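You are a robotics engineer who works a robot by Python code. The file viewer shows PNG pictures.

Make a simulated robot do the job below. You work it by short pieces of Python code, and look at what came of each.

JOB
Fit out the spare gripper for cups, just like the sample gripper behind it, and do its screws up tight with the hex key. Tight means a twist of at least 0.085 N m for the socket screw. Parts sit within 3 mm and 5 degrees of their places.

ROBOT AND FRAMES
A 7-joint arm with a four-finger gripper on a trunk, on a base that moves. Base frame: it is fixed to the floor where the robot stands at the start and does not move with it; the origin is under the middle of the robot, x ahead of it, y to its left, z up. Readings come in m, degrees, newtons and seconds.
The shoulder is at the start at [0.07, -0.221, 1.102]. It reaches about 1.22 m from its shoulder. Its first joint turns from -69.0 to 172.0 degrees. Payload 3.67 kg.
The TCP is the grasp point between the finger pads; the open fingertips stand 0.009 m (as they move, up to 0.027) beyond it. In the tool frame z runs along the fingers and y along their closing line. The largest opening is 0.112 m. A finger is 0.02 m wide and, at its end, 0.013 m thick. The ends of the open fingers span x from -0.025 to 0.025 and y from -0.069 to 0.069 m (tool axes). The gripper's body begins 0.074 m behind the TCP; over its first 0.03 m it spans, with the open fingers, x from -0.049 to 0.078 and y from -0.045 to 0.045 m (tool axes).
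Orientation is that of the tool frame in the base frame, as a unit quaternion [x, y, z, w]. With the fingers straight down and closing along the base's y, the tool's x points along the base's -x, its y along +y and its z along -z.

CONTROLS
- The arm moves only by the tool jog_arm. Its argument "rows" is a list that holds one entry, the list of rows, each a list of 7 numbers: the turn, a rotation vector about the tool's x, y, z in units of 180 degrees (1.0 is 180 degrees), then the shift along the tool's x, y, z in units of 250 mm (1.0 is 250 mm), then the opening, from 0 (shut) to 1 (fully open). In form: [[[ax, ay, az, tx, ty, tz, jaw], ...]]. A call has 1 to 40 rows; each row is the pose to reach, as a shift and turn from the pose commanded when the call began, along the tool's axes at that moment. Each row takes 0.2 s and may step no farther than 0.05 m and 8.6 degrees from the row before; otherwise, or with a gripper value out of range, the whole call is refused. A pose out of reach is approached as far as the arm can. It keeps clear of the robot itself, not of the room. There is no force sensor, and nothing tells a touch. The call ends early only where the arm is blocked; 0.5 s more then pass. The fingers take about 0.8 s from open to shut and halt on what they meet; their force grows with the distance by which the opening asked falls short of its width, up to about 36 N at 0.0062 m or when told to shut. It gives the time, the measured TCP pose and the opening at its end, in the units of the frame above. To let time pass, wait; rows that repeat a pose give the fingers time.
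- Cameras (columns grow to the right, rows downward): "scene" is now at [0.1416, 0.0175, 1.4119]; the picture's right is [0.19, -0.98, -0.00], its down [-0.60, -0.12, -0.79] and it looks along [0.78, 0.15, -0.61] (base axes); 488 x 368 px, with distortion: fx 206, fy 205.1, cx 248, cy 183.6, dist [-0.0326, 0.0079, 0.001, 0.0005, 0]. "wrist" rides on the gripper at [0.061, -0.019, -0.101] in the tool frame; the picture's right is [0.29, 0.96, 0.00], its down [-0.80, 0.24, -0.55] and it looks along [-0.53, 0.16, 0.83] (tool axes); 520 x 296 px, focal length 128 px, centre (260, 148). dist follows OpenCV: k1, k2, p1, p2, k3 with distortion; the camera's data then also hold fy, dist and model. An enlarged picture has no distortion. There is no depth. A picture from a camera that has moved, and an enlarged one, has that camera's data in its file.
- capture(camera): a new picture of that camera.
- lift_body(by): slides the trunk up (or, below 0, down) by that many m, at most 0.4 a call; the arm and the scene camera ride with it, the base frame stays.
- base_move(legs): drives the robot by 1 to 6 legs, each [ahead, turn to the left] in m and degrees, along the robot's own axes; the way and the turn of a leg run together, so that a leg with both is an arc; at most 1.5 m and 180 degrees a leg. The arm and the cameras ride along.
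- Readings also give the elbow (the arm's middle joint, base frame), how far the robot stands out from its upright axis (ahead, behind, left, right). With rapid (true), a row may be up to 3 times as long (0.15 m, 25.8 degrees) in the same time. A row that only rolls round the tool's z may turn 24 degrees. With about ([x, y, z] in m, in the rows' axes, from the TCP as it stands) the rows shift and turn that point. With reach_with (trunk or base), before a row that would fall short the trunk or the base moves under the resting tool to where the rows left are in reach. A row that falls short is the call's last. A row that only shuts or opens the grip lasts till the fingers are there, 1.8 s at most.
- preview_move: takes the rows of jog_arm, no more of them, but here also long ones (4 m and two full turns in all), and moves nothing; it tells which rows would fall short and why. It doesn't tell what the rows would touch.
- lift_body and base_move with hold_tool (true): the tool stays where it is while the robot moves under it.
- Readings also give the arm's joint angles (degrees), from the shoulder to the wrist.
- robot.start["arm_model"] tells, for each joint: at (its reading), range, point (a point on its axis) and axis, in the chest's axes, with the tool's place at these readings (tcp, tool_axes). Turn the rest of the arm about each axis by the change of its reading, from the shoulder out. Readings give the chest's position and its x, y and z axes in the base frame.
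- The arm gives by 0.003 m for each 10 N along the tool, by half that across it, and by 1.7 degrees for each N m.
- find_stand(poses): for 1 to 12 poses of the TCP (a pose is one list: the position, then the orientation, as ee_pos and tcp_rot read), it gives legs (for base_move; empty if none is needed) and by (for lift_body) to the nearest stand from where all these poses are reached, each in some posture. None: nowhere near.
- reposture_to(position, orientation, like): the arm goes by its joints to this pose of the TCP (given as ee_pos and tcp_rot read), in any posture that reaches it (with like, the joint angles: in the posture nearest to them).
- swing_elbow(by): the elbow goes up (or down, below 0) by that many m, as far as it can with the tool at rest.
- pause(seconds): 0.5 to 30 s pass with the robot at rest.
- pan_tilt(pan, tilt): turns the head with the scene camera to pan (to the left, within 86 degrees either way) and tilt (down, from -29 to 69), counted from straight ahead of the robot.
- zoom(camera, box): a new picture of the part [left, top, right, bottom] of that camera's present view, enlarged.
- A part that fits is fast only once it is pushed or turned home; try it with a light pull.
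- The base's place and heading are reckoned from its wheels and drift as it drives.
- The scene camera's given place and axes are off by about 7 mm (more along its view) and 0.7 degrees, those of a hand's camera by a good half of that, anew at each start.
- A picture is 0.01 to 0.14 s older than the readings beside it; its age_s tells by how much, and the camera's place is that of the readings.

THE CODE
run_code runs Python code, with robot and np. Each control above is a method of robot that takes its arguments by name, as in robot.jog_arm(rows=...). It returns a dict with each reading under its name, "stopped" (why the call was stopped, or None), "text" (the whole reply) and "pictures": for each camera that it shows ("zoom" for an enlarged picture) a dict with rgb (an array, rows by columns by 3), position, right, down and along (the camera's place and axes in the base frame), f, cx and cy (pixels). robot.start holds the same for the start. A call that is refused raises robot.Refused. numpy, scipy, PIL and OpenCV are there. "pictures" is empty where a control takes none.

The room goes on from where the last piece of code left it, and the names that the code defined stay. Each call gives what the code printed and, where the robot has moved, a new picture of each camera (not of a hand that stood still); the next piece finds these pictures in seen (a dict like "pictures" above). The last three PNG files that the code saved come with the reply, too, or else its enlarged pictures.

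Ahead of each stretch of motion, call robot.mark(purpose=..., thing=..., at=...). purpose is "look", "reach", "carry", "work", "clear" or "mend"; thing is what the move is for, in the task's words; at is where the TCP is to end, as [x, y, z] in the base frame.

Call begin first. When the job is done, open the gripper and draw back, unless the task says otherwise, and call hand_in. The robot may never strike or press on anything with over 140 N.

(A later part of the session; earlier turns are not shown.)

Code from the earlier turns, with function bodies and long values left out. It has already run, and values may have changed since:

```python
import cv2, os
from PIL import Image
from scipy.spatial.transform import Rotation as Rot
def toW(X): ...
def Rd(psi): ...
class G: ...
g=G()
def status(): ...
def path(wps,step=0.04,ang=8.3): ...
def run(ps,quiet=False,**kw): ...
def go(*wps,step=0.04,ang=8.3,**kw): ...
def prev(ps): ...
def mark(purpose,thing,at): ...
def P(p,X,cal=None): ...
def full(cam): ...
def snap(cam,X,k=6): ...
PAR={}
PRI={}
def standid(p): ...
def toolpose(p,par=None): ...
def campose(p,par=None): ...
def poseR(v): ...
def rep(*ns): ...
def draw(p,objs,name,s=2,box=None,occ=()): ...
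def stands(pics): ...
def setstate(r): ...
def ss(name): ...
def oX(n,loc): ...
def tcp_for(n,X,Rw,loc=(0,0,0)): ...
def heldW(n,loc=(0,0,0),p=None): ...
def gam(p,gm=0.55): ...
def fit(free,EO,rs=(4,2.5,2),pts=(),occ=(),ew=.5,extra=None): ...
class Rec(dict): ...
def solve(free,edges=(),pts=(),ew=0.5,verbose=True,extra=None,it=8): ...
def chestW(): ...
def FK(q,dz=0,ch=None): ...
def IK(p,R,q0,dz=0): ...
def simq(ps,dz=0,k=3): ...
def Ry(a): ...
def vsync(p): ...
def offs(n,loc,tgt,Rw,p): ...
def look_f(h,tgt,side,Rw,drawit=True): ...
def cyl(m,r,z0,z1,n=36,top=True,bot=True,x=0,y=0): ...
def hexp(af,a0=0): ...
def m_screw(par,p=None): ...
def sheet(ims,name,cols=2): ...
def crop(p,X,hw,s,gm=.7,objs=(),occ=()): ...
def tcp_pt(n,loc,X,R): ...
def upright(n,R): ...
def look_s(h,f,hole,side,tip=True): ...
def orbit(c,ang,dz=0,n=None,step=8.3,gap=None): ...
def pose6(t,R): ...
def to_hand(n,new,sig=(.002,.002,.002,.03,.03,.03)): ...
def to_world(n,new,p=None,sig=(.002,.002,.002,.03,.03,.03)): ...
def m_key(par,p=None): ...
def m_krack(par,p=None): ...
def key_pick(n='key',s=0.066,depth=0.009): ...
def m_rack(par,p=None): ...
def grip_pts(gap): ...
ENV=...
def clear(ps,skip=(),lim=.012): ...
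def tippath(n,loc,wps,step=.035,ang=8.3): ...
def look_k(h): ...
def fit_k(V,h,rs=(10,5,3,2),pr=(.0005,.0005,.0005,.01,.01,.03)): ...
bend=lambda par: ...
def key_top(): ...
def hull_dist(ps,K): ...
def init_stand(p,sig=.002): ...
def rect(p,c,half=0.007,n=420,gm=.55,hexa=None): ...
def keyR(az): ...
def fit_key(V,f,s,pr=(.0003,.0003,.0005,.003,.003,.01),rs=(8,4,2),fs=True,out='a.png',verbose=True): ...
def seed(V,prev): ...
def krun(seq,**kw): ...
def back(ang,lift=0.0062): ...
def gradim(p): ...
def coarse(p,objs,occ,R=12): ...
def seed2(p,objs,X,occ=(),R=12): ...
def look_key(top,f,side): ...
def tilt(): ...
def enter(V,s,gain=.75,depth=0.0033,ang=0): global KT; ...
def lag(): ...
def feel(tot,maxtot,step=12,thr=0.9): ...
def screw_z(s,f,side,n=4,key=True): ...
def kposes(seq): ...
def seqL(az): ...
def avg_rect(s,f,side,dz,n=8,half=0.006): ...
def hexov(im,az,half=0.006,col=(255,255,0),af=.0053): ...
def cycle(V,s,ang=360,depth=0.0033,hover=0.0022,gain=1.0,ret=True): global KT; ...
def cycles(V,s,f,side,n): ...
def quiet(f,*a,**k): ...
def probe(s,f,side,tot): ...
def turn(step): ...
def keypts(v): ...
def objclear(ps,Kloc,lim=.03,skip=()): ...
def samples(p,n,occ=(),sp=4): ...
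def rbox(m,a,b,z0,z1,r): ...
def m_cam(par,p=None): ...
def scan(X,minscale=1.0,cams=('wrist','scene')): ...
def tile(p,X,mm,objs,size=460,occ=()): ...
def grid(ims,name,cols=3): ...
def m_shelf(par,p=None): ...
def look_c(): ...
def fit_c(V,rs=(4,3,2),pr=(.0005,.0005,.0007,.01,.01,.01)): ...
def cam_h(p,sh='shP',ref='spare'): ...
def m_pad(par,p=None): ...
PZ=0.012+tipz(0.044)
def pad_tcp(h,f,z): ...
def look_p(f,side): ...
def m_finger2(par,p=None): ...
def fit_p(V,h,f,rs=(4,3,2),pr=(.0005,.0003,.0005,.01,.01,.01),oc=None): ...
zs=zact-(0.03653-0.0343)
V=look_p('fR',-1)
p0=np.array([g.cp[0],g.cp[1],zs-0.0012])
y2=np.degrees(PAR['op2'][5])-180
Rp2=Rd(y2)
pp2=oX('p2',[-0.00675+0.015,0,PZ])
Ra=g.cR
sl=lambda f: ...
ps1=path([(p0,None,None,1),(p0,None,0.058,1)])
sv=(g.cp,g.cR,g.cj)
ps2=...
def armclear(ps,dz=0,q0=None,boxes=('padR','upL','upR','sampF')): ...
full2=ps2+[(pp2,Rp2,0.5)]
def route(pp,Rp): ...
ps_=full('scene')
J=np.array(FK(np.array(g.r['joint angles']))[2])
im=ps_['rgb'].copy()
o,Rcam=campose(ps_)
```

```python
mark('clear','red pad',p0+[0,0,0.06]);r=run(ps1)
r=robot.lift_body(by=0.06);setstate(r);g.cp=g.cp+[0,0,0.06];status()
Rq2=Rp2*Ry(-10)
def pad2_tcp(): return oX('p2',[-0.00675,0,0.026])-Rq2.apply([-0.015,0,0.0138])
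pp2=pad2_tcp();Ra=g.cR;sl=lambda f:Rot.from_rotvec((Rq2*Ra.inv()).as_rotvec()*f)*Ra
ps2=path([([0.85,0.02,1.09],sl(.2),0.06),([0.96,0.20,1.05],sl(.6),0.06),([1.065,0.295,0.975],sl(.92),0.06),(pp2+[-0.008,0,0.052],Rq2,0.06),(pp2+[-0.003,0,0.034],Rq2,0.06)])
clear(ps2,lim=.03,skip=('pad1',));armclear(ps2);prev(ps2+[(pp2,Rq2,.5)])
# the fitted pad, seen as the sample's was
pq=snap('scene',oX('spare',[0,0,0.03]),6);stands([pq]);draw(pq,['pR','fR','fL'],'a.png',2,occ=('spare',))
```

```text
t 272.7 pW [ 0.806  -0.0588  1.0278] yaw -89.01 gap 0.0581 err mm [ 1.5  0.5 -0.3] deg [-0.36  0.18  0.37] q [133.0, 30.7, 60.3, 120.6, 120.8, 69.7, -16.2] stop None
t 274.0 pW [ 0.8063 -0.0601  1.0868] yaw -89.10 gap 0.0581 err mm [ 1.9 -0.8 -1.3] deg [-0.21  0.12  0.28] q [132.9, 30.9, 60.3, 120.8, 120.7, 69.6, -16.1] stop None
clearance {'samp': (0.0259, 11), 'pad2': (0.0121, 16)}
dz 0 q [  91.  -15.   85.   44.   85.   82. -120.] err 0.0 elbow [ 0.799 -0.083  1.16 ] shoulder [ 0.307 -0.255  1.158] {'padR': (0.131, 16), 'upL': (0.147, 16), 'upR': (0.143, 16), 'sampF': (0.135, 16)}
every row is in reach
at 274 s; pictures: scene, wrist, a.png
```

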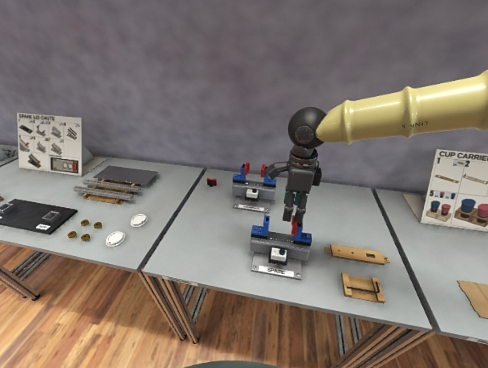

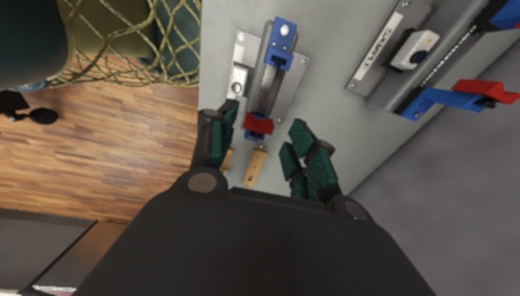

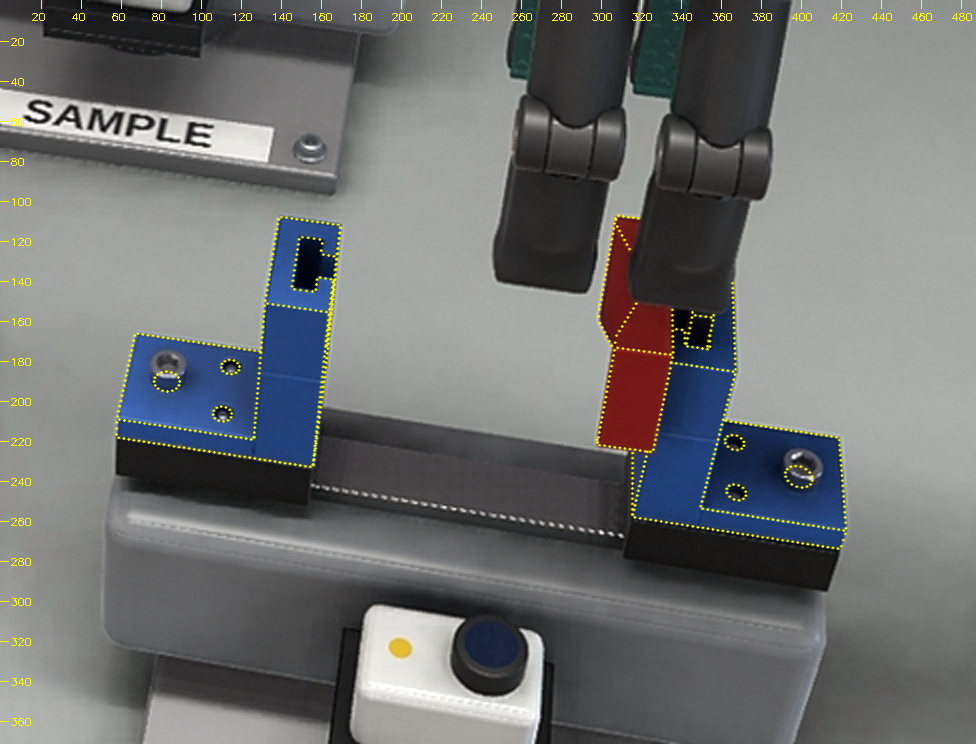

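```python
wq=snap('wrist',oX('fR',[0,0,0.05]),4);wq2=snap('wrist',oX('spare',[0,0,0.0]),1.8);init_stand(wq);PAR['t'+standid(wq)][:3]=(g.cp-wq['tp'])*.7
ocq=('spare','fL','fR','cT','sL','sR','pR')
E0=[(wq,'fR'),(wq,'spare'),(wq2,'fL'),(wq2,'spare'),(pq,'fR'),(pq,'fL'),(pq,'spare')]
quiet(fit,stands([pq]),E0,rs=(4,3,2),occ=ocq);PRI['opR']=(PAR['opR'].copy(),np.array([.001,.001,.002,.02,.02,.02]))
fit(stands([pq])+['opR'],E0+[(wq,'pR'),(pq,'pR')],rs=(2,1.5,1.5),occ=ocq)
def rel(n,f): Rf=poseR(PAR['o'+f]);print(n,np.round(Rf.T@(PAR['o'+n][:3]-PAR['o'+f][:3])*1e3,2),'deg',np.round(Rot.from_matrix(Rf.T@poseR(PAR['o'+n])).as_rotvec(degrees=True),2))
rel('pR','fR');vsync(pq)
mark('reach','red pad',pp2);r=run(ps2);print('elbow',toW(np.array(r['elbow'])))
pm=oX('p2',[-0.004,0,0.02])
V54={'w':snap('wrist',pm,3),'s':snap('scene',pm+[0,0,0.01],6)}
init_stand(V54['s']);print(seed2(V54['w'],['p2'],pm,()))
PRI['op2']=(PAR['op2'].copy(),np.array([.0007,.0007,.0003,.001,.001,.005]))
fit(stands([V54['s']])+['op2'],[(V54['w'],'p2'),(V54['s'],'p2')],rs=(5,3,2),occ=());rep('op2',*stands([V54['s']]))
t,M=toolpose(V54['s']);print('actual-cmd',(t-g.cp)*1e3)
draw(V54['w'],['p2'],'a.png',2);draw(V54['s'],['p2'],'b.png',2)
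```

```text
edge med [('fR', 91, 0.28), ('spare', 125, 0.16), ('fL', 142, 0.4), ('spare', 181, 0.36), ('fR', 147, 0.2), ('fL', 221, 0.3), ('spare', 183, 0.23), ('pR', 147, 0.27), ('pR', 83, 0.33)]
edge med [('fR', 91, 0.27), ('spare', 128, 0.18), ('fL', 142, 0.4), ('spare', 180, 0.37), ('fR', 147, 0.2), ('fL', 221, 0.3), ('spare', 183, 0.23), ('pR', 149, 0.28), ('pR', 81, 0.33)]
pR [-0.13 -0.01 34.16] deg [ 0.11 -1.53 -0.04]
t 278.0 pW [1.1105 0.3154 0.919 ] yaw 0.43 gap 0.0598 err mm [-2.1  3.4 -1.1] deg [-0.13  0.26 -0.12] q [97.7, -17.1, 68.8, 43.1, 104.0, 74.7, -121.4] stop None
elbow [ 0.7897 -0.0639  1.2127]
[3 2]
edge med [('p2', 150, 0.14), ('p2', 74, 0.14)]
op2 [1126.06  312.    849.11] [  0.01   0.05 180.59] +- [0.57 0.5  0.28] [0.06 0.06 0.19]
tS1.1105_0.3154_0.9190 [-1.31 -1.53  1.04] [ 0.02  0.05 -0.  ] +- [0.61 0.51 0.41] [0.1  0.11 0.11]
sS1.1105_0.3154_0.9190 [0.02 0.04 0.03] [ 0.01 -0.01  0.  ] +- [0.29 0.29 0.29] [0.03 0.02 0.03]
actual-cmd [-3.4371  1.8879 -0.0802]
at 278 s; pictures: scene, wrist, a.png, b.png
```

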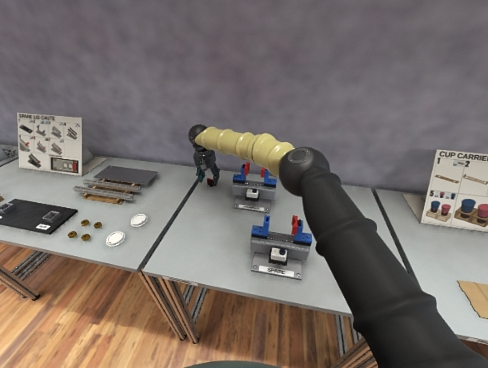

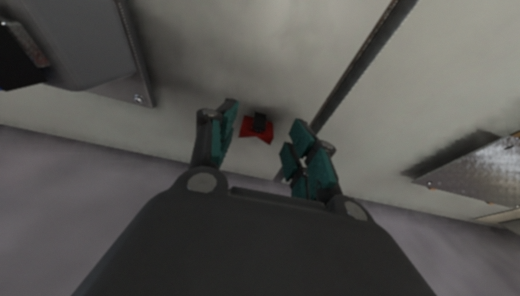

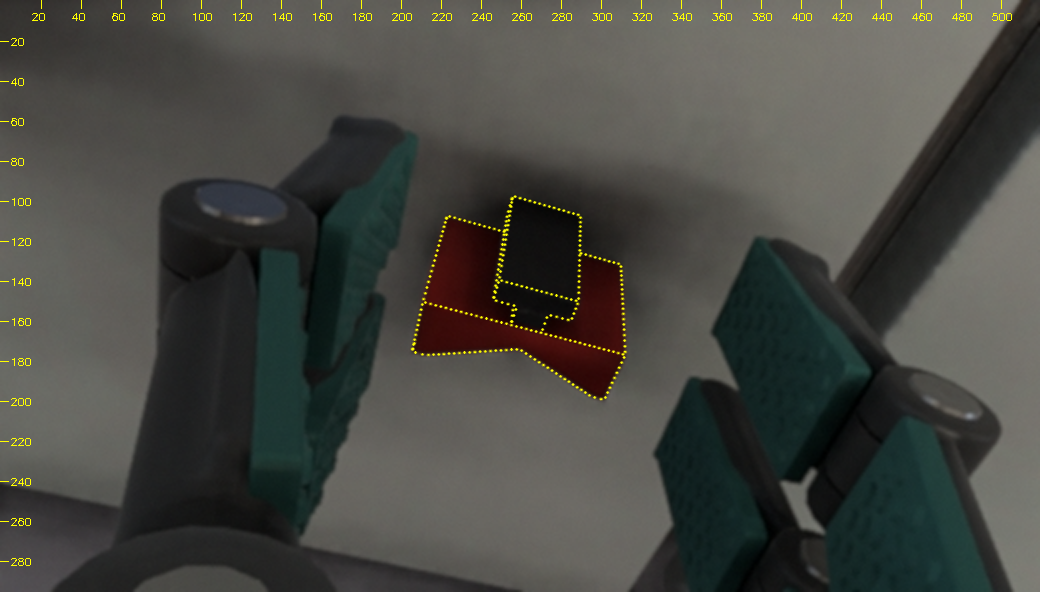

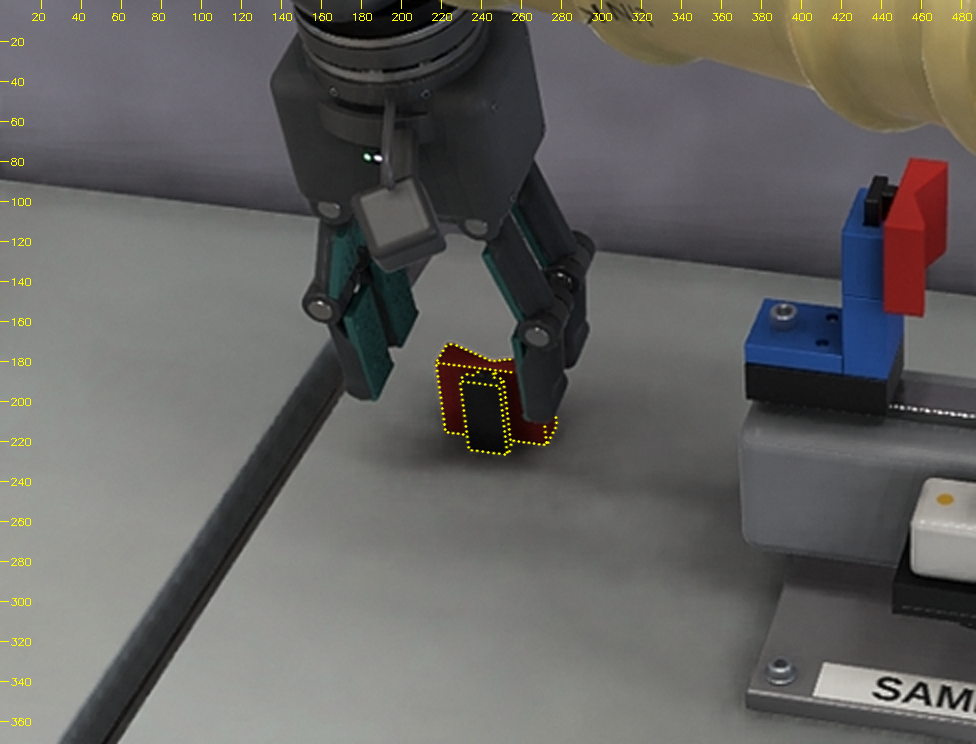

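```python
vsync(V54['s']);y2=np.degrees(PAR['op2'][5])-180;Rq2=Rd(y2)*Ry(-10);pp2=pad2_tcp()
mark('reach','red pad',pp2)
r=go((pp2+[0,0,0.014],Rq2,0.057,1),(pp2,Rq2,0.053,2),(None,None,0.0,1));print('elbow',toW(np.array(r['elbow'])))
V55={'w':snap('wrist',pm,2.5),'s':snap('scene',pm+[0,0,0.01],6)}
init_stand(V55['s']);print(seed2(V55['w'],['p2'],pm,()))
PRI['op2']=(PAR['op2'].copy(),np.array([.0003,.0006,.0002,.005,.005,.01]))
fit(stands([V55['s']])+['op2'],[(V55['w'],'p2'),(V55['s'],'p2')],rs=(4,3,2),occ=());rep('op2',*stands([V55['s']]))
print('actual-cmd',(toolpose(V55['s'])[0]-g.cp)*1e3)
vsync(V55['s']);to_hand('p2','hQ');rep('ohQ')
draw(V55['w'],['hQ'],'a.png',2);draw(V55['s'],['hQ'],'b.png',2)
```

```text
t 280.0 pW [1.1176 0.3124 0.885 ] yaw 0.80 gap 0.0441 err mm [ 2.   0.5 -1.1] deg [-0.02 -0.04  0.21] q [95.2, -17.4, 67.8, 41.9, 102.7, 72.7, -122.1] stop None
elbow [ 0.7913 -0.0613  1.1889]
[0 1]
edge med [('p2', 119, 0.26), ('p2', 62, 0.29)]
op2 [1126.07  311.38  849.07] [  0.08   0.12 180.92] +- [0.29 0.46 0.19] [0.21 0.25 0.3 ]
tS1.1176_0.3124_0.8850 [-0.32 -0.84  0.1 ] [ 0.01  0.01 -0.  ] +- [0.46 0.47 0.45] [0.11 0.11 0.11]
sS1.1176_0.3124_0.8850 [0.   0.17 0.08] [ 0.03 -0.01  0.03] +- [0.29 0.28 0.28] [0.03 0.02 0.03]
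actual-cmd [ 1.6879 -0.3353 -1.0193]
ohQ [  2.34  -0.3  -36.98] [   0.04   -9.91 -179.86] +- [ 0. -0. -0.] [ 0. -0. -0.]
at 280 s; pictures: scene, wrist, a.png, b.png
```

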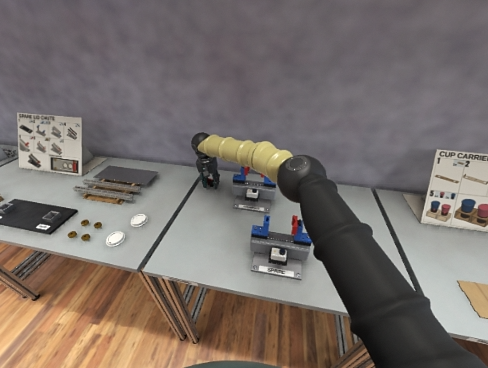

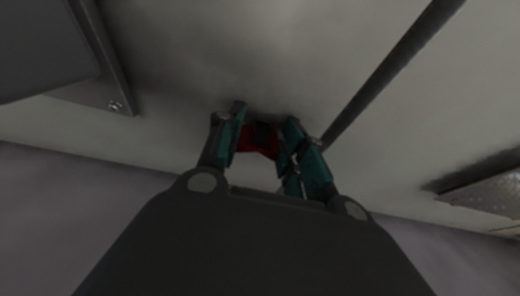

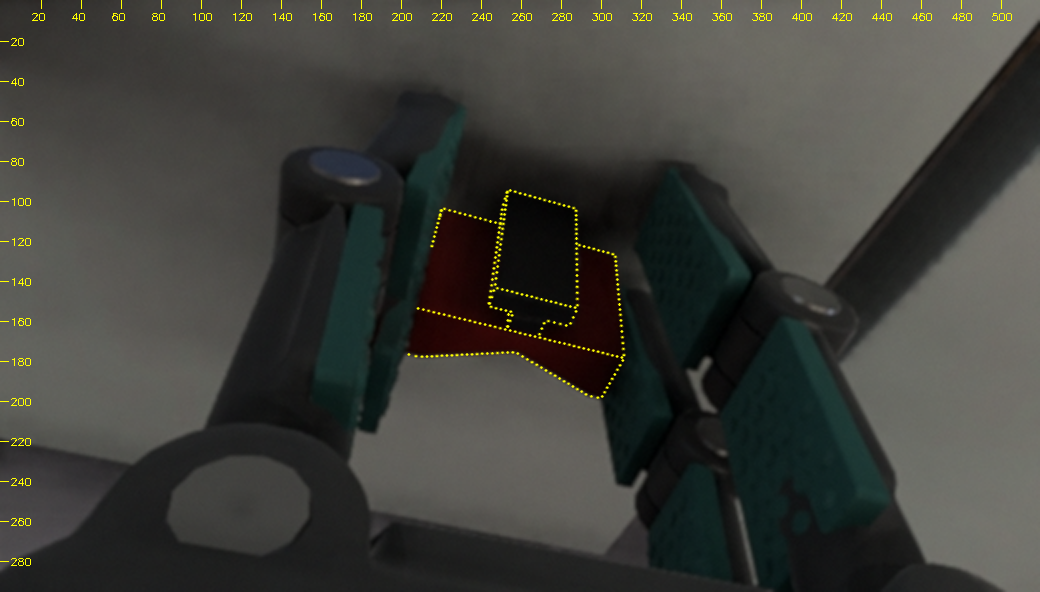

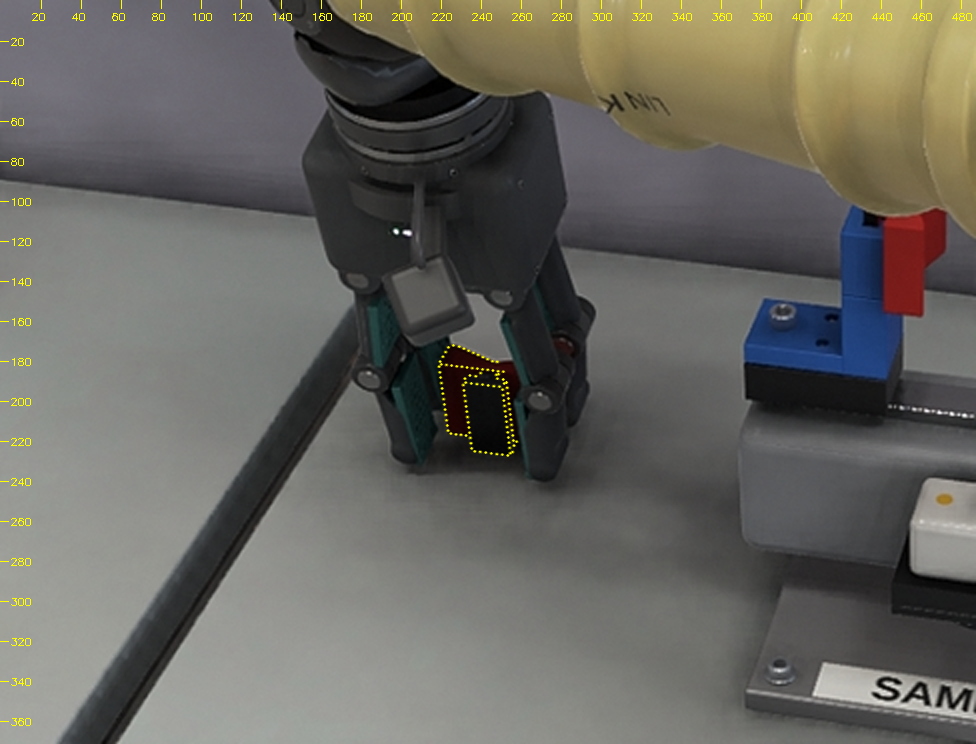

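```python
ph,Rh=pad_tcp('hQ','fL',0.0595+0.0055);print(ph,Rh.apply([0,0,1]))
Ra=g.cR;sl=lambda f:Rot.from_rotvec((Rh*Ra.inv()).as_rotvec()*f)*Ra
ps=path([(g.cp+[0,0,0.02],None,None,1),([1.10,0.305,0.945],sl(.04),None),([1.04,0.28,1.01],sl(.2),None),([0.94,0.19,1.065],sl(.55),None),([0.845,0.065,1.085],sl(.92),None),(ph+[0.008,0.012,0.018],Rh,None),(ph+[0.001,0.002,0.008],Rh,None),(ph,Rh,None)])
Ql=np.array(m_pad(PAR).V);Ql=np.vstack([Ql,(Ql[:,None]+Ql[None]).reshape(-1,3)/2])@poseR(PAR['ohQ']).T+PAR['ohQ'][:3]
clear(ps,lim=.03,skip=('pad1','pad2'));objclear(ps,Ql,.03,skip=('pad1','pad2'));armclear(ps);print(len(ps))
pe=pad_tcp('hQ','fL',0.034);clear([(pe[0],pe[1],0.044/.112),(pe[0],pe[1],0.06/.112)],lim=.03)
mark('carry','red pad',pe[0]);r=run(ps)
V=look_p('fL',1);OCQ=('spare','fL','fR','cT','sL','sR','hQ','pR')
print(seed2(V['w'],['fL','spare'],oX('fL',[0,0,.05]),OCQ))
fit_p(V,'hQ','fL',oc=OCQ)
```

```text
[0.8037 0.0095 1.0583] [ 0.0018 -0.1728 -0.9849]
clearance {'table': (0.0262, 0), 'upL': (0.0144, 18)}
object clearance {'table': (0.0197, 0), 'upL': (0.0053, 18)}
dz 0 q [123.  21.  69. 116. 115.  81.  -6.] err 0.0 elbow [ 0.731 -0.407  1.418] shoulder [ 0.306 -0.256  1.157] {'padR': (0.168, 0), 'upL': (0.175, 0), 'upR': (0.181, 0), 'sampF': (0.139, 0)}
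19
clearance {'upL': (0.0054, 0), 'scL': (0.0271, 0)}
t 284.3 pW [0.8037 0.0084 1.0571] yaw -88.85 gap 0.0441 err mm [ 0.  -1.1 -1.2] deg [0.15 0.11 0.2 ] q [131.1, 17.6, 60.5, 115.8, 120.6, 72.8, -10.3] stop None
[ 0 -1]
edge med [('fL', 172, 0.36), ('spare', 127, 0.59), ('spare', 136, 0.36), ('fL', 116, 0.39), ('fR', 2, 0.21), ('cT', 13, 0.48), ('spare', 174, 0.25), ('fR', 153, 0.22), ('fL', 161, 0.2), ('hQ', 229, 0.32), ('hQ', 25, 0.45)]
ohQ [  2.59  -0.08 -37.25] [   0.09  -10.29 -179.75] +- [0.09 0.07 0.15] [0.17 0.15 0.16]
tS0.8037_0.0084_1.0571 [-0.24  0.47  1.11] [-0.05 -0.09 -0.26] +- [0.06 0.1  0.15] [0.05 0.03 0.06]
sS0.8037_0.0084_1.0571 [-0.18  0.1  -0.03] [-0.02  0.01  0.01] +- [0.23 0.23 0.22] [0.02 0.02 0.02]
head in finger frame (x out, y, base height) [-0.86  0.03 64.73] deg [ 0.09 -0.47  0.05] actual-cmd [-0.2 -0.6 -0.1]
at 284 s; pictures: scene, wrist, a.png
```

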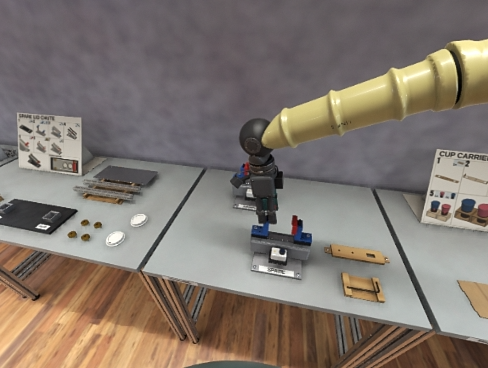

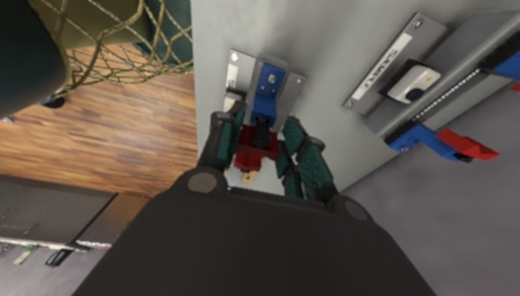

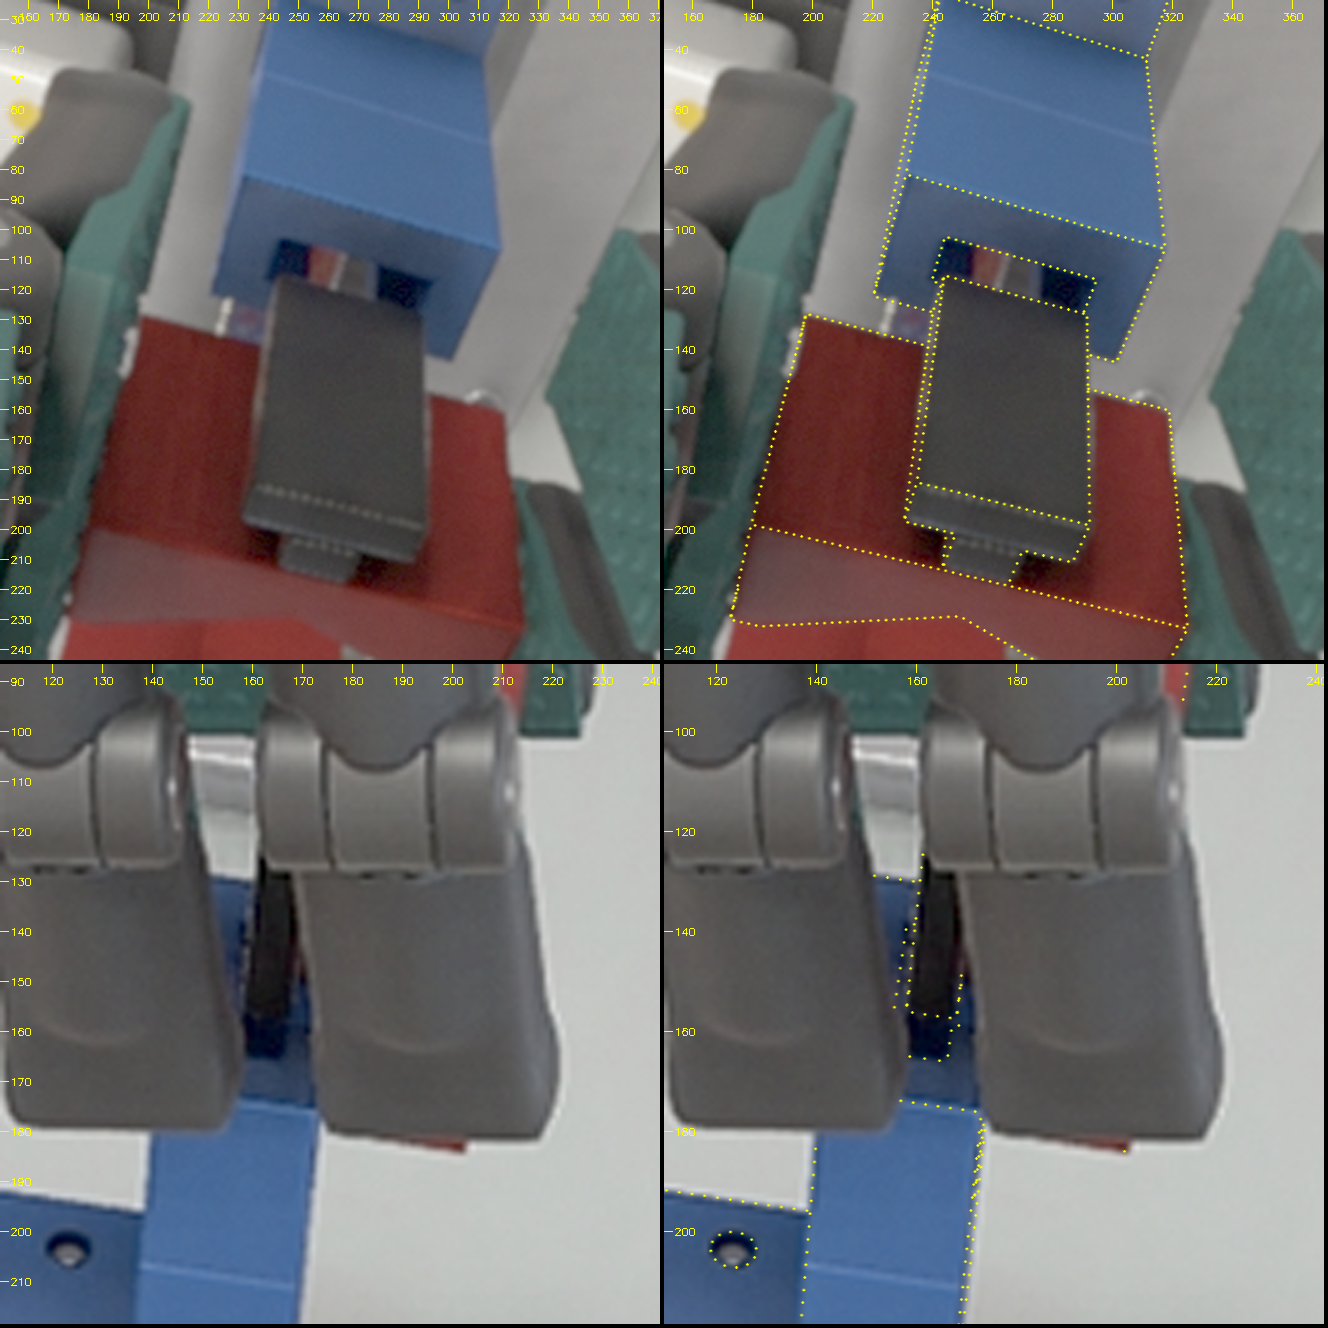

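```python
vsync(V['s'])
ps=path([(*pad_tcp('hQ','fL',z),None,1) for z in (0.0615,0.0585,0.055)])
mark('carry','red pad',pad_tcp('hQ','fL',0.034)[0]);r=run(ps)
V=look_p('fL',1);print(seed2(V['w'],['fL','spare'],oX('fL',[0,0,.05]),OCQ));fit_p(V,'hQ','fL',oc=OCQ)
```

```text
t 285.1 pW [0.8047 0.0098 1.0494] yaw -88.88 gap 0.0441 err mm [ 1.2 -0.2  0.9] deg [0.05 0.13 0.28] q [130.6, 17.0, 60.0, 115.8, 120.0, 72.4, -9.8] stop None
[0 0]
edge med [('fL', 168, 0.33), ('spare', 91, 0.54), ('spare', 135, 0.39), ('fL', 121, 0.37), ('fR', 4, 0.34), ('cT', 12, 0.26), ('spare', 174, 0.27), ('fR', 154, 0.21), ('fL', 141, 0.2), ('hQ', 203, 0.37), ('hQ', 19, 0.18)]
ohQ [  2.67   0.05 -37.34] [  -0.1   -10.23 -179.69] +- [0.11 0.07 0.15] [0.17 0.17 0.16]
tS0.8047_0.0098_1.0494 [-1.05  0.32 -0.68] [-0.1  -0.1  -0.12] +- [0.06 0.1  0.15] [0.05 0.03 0.06]
sS0.8047_0.0098_1.0494 [-0.21  0.09 -0.02] [-0.01  0.01  0.01] +- [0.23 0.23 0.22] [0.02 0.02 0.02]
head in finger frame (x out, y, base height) [-0.04 -0.29 55.13] deg [-0.15  0.11  0.25] actual-cmd [0.18 0.14 0.21]
at 285 s; pictures: scene, wrist, a.png
```

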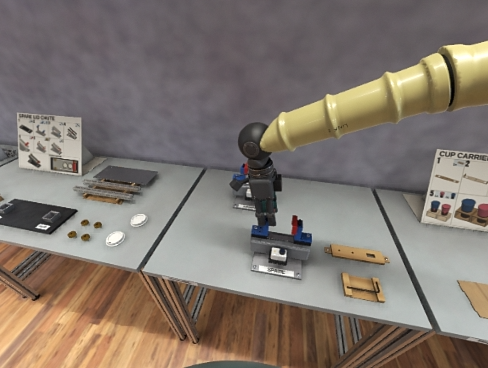

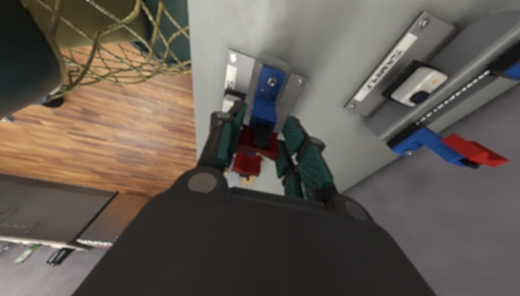

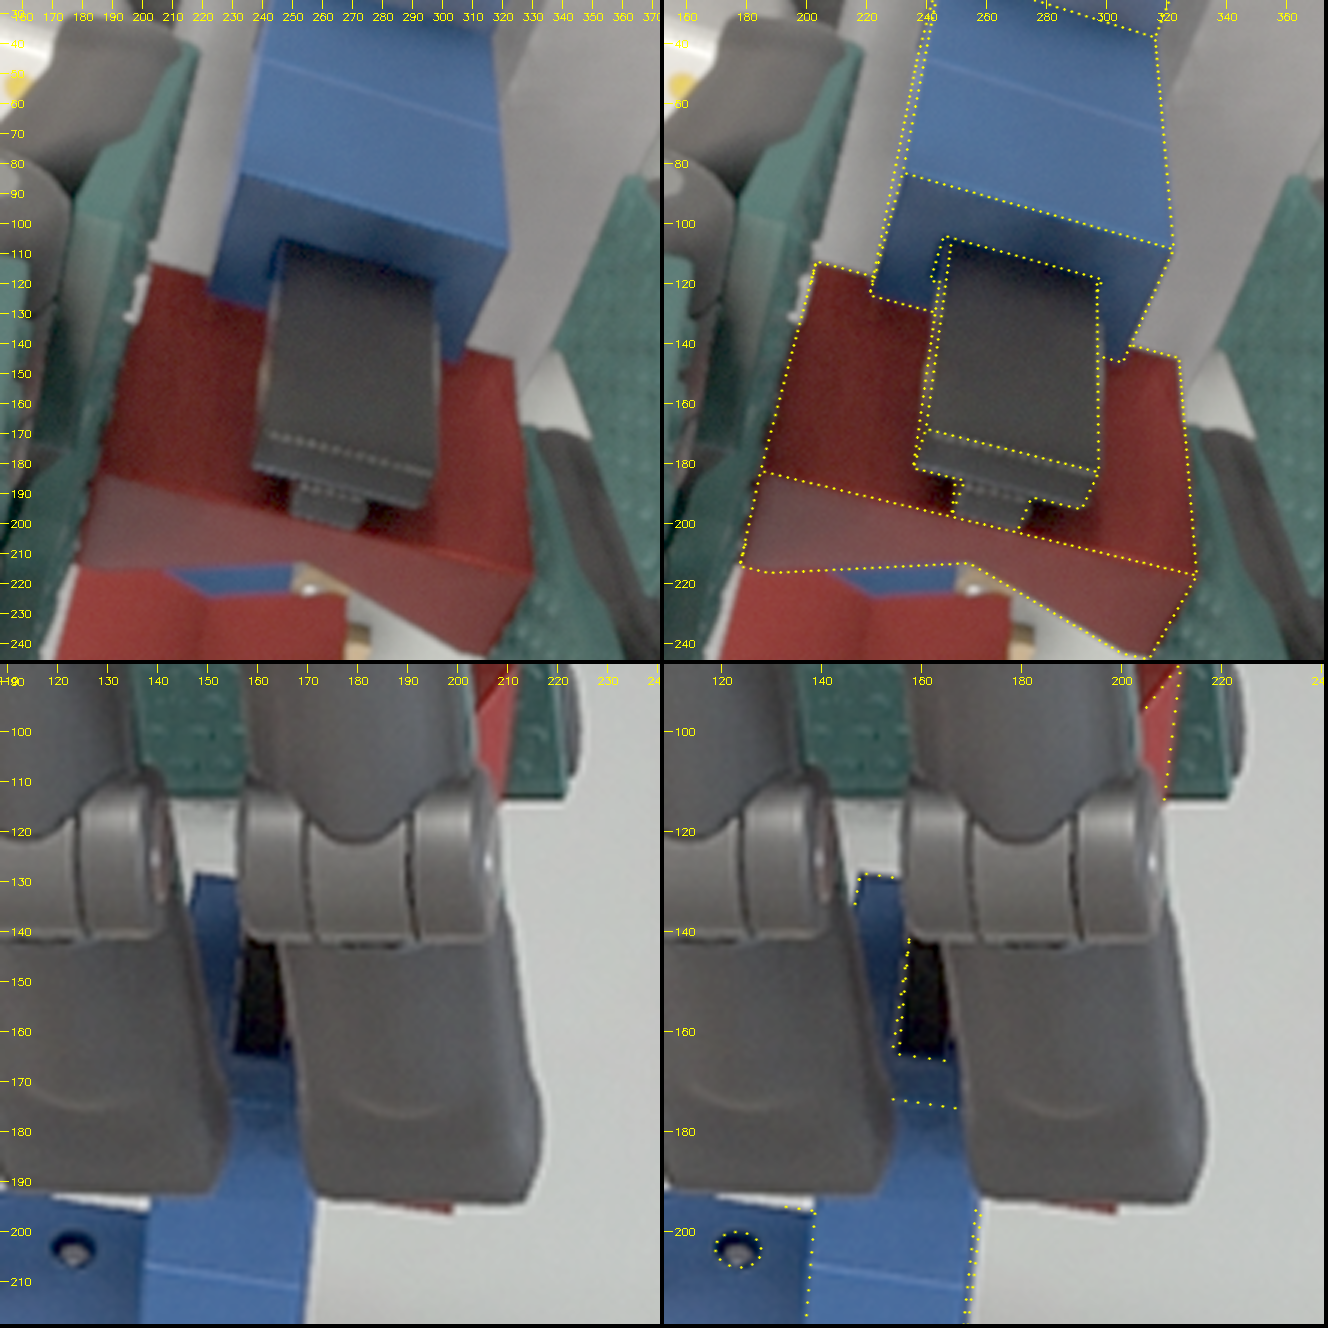

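```python
vsync(V['s'])
ps=path([(*pad_tcp('hQ','fL',z),None,n) for z,n in ((0.036,3),(0.027,3))])
pe=pad_tcp('hQ','fL',0.034)[0]
mark('work','red pad',pe);r=run(ps)
V=look_p('fL',1);PAR['t'+standid(V['s'])][2]=pe[2]-V['s']['tp'][2];print(seed2(V['w'],['fL','spare'],oX('fL',[0,0,.05]),OCQ));fit_p(V,'hQ','fL',oc=OCQ)
```

```text
t 286.5 pW [0.8051 0.0106 1.026 ] yaw -89.43 gap 0.0441 err mm [1.8 0.5 5.5] deg [-0.12 -0.37 -0.12] q [129.3, 16.2, 58.8, 116.2, 118.3, 70.7, -8.3] stop None
[1 2]
edge med [('fL', 140, 0.28), ('spare', 44, 0.67), ('spare', 151, 0.47), ('fL', 136, 0.37), ('fR', 10, 0.57), ('cT', 8, 0.33), ('spare', 170, 0.36), ('fR', 151, 0.24), ('fL', 96, 0.19), ('hQ', 164, 0.26), ('hQ', 17, 0.25)]
ohQ [  2.48   0.16 -37.1 ] [  -0.06  -10.8  -179.87] +- [0.12 0.08 0.15] [0.18 0.19 0.2 ]
tS0.8051_0.0106_1.0260 [-1.57 -0.5   0.76] [-0.12 -0.01 -0.01] +- [0.06 0.1  0.14] [0.05 0.05 0.05]
sS0.8051_0.0106_1.0260 [-0.02  0.19 -0.21] [ 0.01 -0.    0.01] +- [0.23 0.24 0.23] [0.02 0.02 0.02]
head in finger frame (x out, y, base height) [ 0.03 -0.56 33.5 ] deg [-0.36 -0.32 -0.32] actual-cmd [0.21 0.   6.22]
at 287 s; pictures: scene, wrist, a.png
```

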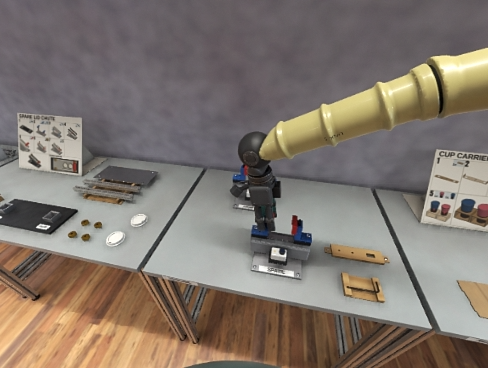

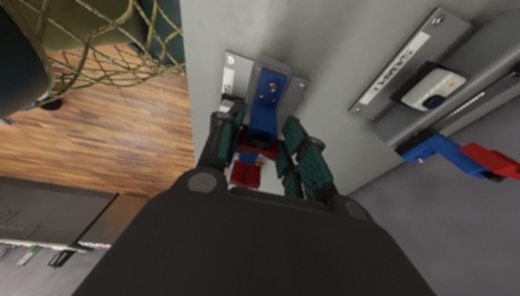

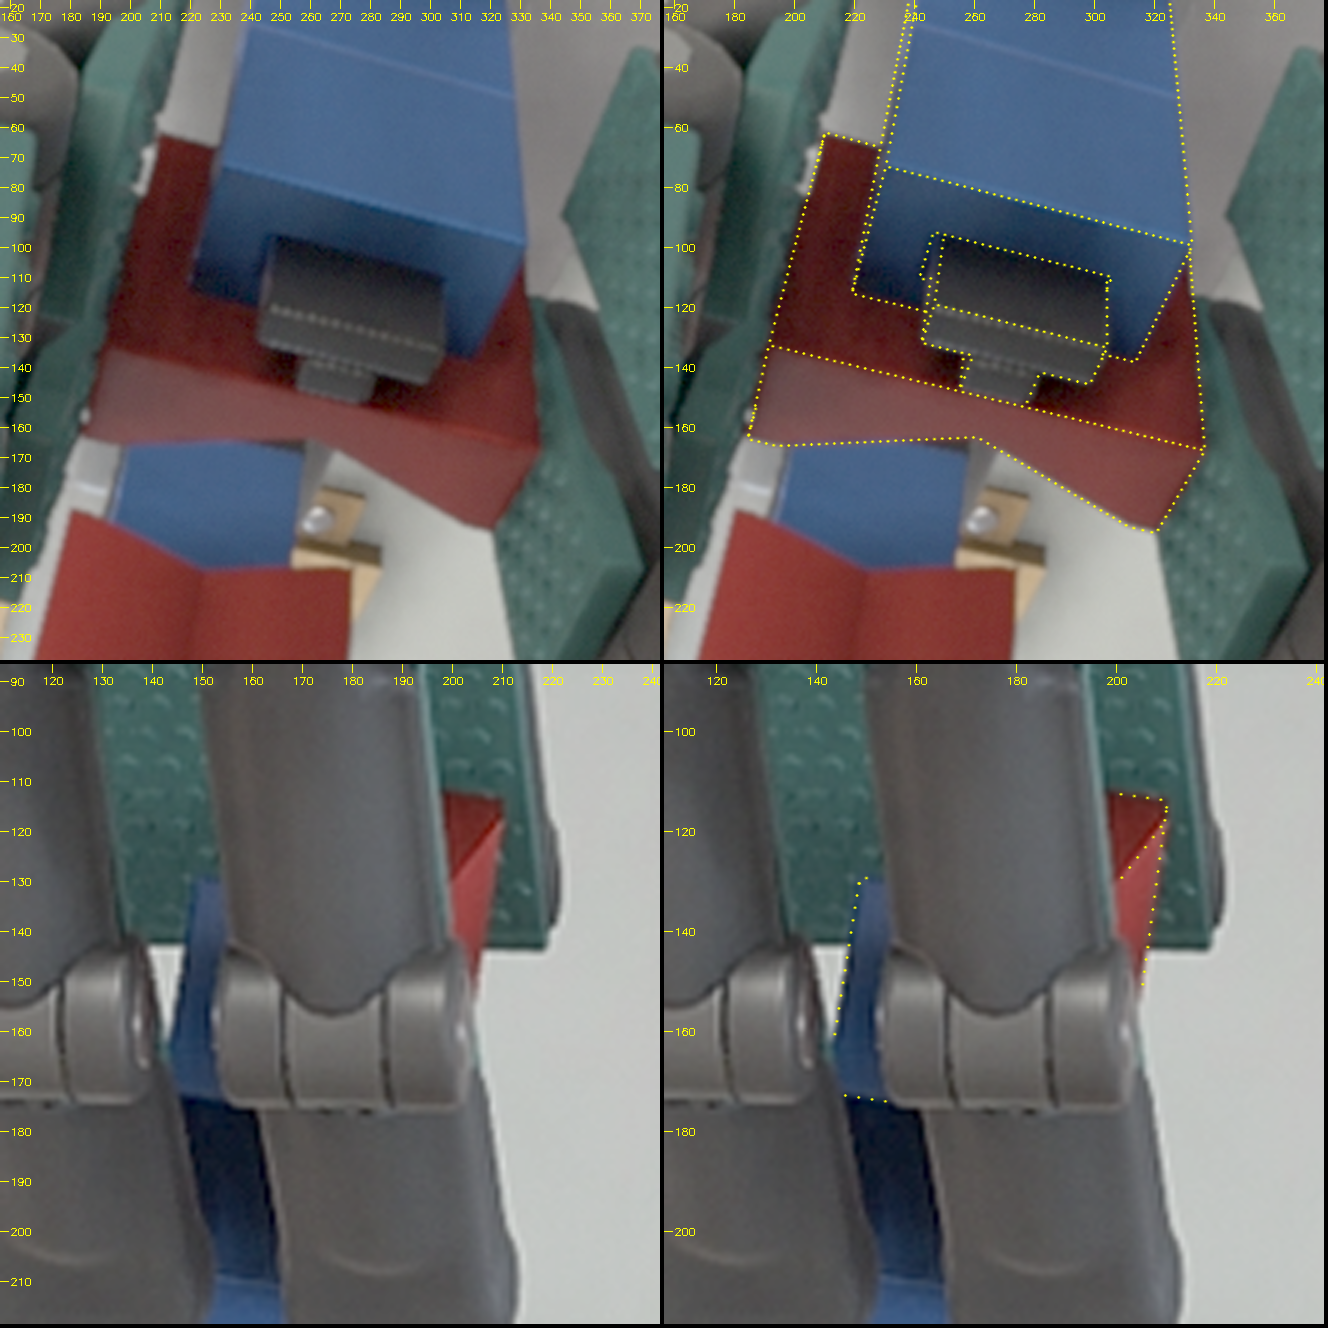

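```python
zact=toolpose(V['s'])[0][2]
mark('work','red pad',[g.cp[0],g.cp[1],zact])
r=go(([g.cp[0],g.cp[1],zact+0.0016],None,None,2))
V=look_p('fL',1);PAR['t'+standid(V['s'])][2]=zact-V['s']['tp'][2];print(seed2(V['w'],['fL','spare'],oX('fL',[0,0,.05]),OCQ));fit_p(V,'hQ','fL',oc=OCQ)
```

```text
t 287.1 pW [0.804  0.0103 1.028 ] yaw -89.40 gap 0.0441 err mm [ 0.6  0.3 -0.4] deg [ 0.01 -0.1  -0.14] q [129.4, 16.4, 58.9, 116.3, 118.5, 70.8, -8.4] stop None
[ 0 -1]
edge med [('fL', 143, 0.31), ('spare', 50, 0.49), ('spare', 149, 0.5), ('fL', 138, 0.34), ('fR', 11, 0.8), ('cT', 8, 0.31), ('spare', 170, 0.37), ('fR', 153, 0.22), ('fL', 98, 0.2), ('hQ', 156, 0.29), ('hQ', 16, 0.3)]
ohQ [  2.45   0.16 -37.06] [  -0.11  -10.89 -179.81] +- [0.12 0.08 0.15] [0.2  0.19 0.21]
tS0.8040_0.0103_1.0280 [-0.21 -0.41 -1.08] [-0.11 -0.08 -0.  ] +- [0.06 0.1  0.14] [0.05 0.05 0.05]
sS0.8040_0.0103_1.0280 [-0.05  0.15 -0.2 ] [ 0.01 -0.    0.01] +- [0.23 0.23 0.23] [0.02 0.02 0.02]
head in finger frame (x out, y, base height) [ 0.03 -0.58 33.64] deg [-0.2  -0.56 -0.26] actual-cmd [ 0.37 -0.12 -1.5 ]
at 287 s; pictures: scene, wrist, a.png
```

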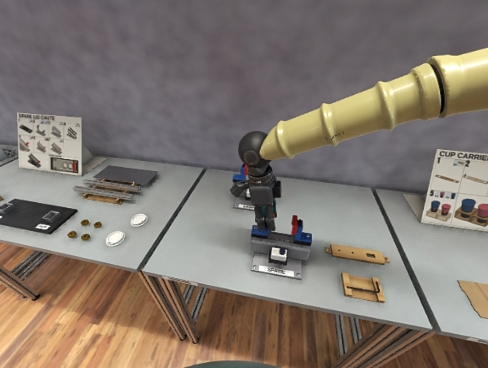

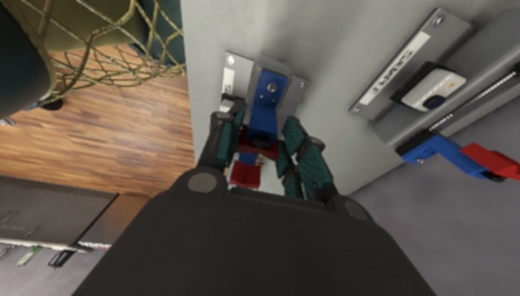

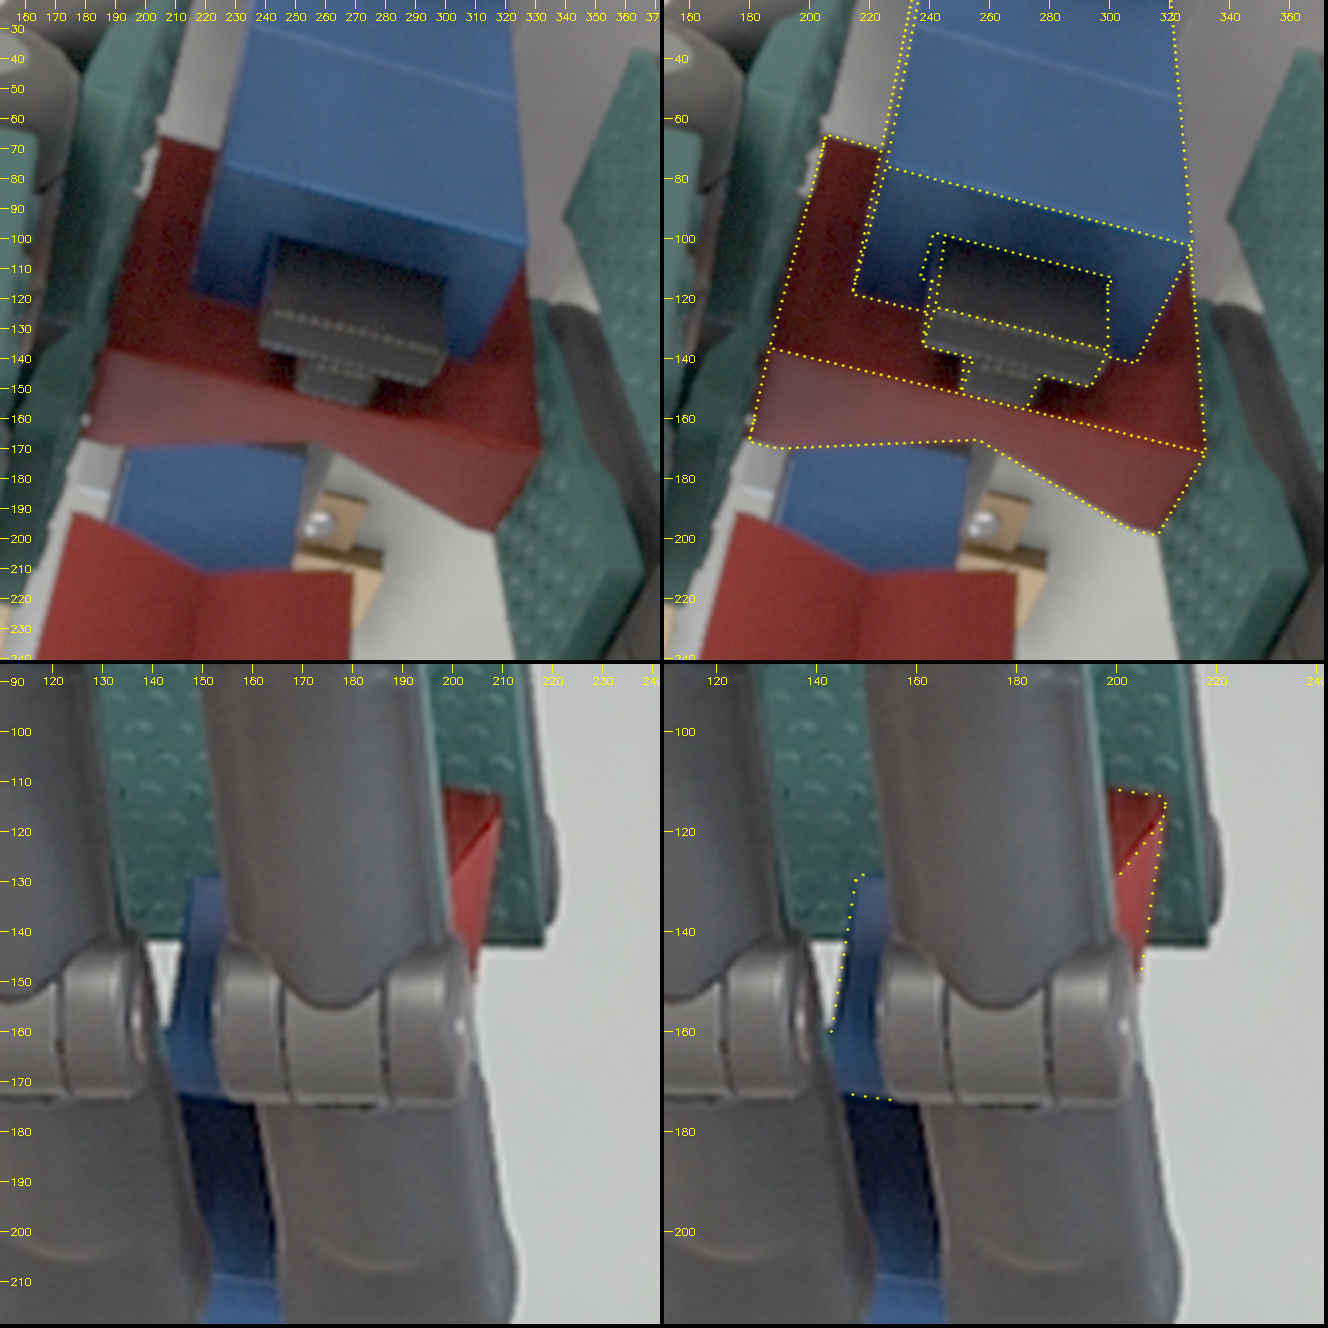

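```python
to_world('hQ','pL',V['s'])
p0=np.array([g.cp[0],g.cp[1],zact-0.0005])
mark('clear','red pad',p0+[0,0.008,0.075])
r=go((p0,None,None,1),(p0,None,0.06,1),(p0+[0,0.002,0.025],None,0.064,1),(p0+[0,0.008,0.075],None,0.075,2))
pq=snap('scene',oX('spare',[0,0,0.03]),6);wq=snap('wrist',oX('spare',[0,0.005,0.05]),2.6);wq2=snap('wrist',oX('spare',[0,0,0.0]),1.8);init_stand(pq);PAR['t'+standid(wq)][:3]=(g.cp-wq['tp'])*.7
ocq=('spare','fL','fR','cT','sL','sR','pR','pL')
print(seed2(wq,['fL','fR','spare'],oX('fL',[0,0,.05]),ocq))
E0=[(wq,'fR'),(wq,'fL'),(wq,'spare'),(wq2,'fL'),(wq2,'spare'),(pq,'fR'),(pq,'fL'),(pq,'spare')]
quiet(fit,stands([pq]),E0,rs=(4,3,2),occ=ocq)
for n in ('pR','pL'): PRI['o'+n]=(PAR['o'+n].copy(),np.array([.001,.001,.002,.02,.02,.02]))
fit(stands([pq])+['opR','opL'],E0+[(p,n) for p in (wq,pq) for n in ('pR','pL')],rs=(2.5,1.5,1.5),occ=ocq)
rel('pR','fR');rel('pL','fL')
draw(pq,['pR','fR','fL','pL'],'a.png',3,[30,60,460,290],occ=('spare',));draw(wq,['pR','fR','fL','pL'],'b.png',2,occ=('spare',))
```

```text
t 288.9 pW [0.8049 0.0192 1.0999] yaw -89.38 gap 0.0752 err mm [ 1.6  1.2 -1.4] deg [ 0.07 -0.07 -0.13] q [133.1, 17.4, 62.9, 113.5, 123.9, 76.4, -11.4] stop None
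[0 0]
edge med [('fR', 21, 0.49), ('fL', 128, 0.43), ('spare', 150, 0.35), ('fL', 105, 0.31), ('spare', 166, 0.33), ('fR', 152, 0.22), ('fL', 177, 0.22), ('spare', 179, 0.28), ('pR', 81, 0.31), ('pL', 86, 0.32), ('pR', 118, 0.25), ('pL', 139, 0.09)]
edge med [('fR', 22, 0.49), ('fL', 128, 0.4), ('spare', 150, 0.35), ('fL', 105, 0.32), ('spare', 163, 0.32), ('fR', 153, 0.21), ('fL', 176, 0.22), ('spare', 179, 0.28), ('pR', 81, 0.32), ('pL', 86, 0.32), ('pR', 118, 0.25), ('pL', 139, 0.09)]
pR [-0.15  0.16 33.77] deg [ 0.65 -1.56  0.1 ]
pL [-0.16 -0.81 33.31] deg [-0.33 -1.33 -0.52]
at 289 s; pictures: scene, wrist, a.png, b.png
```

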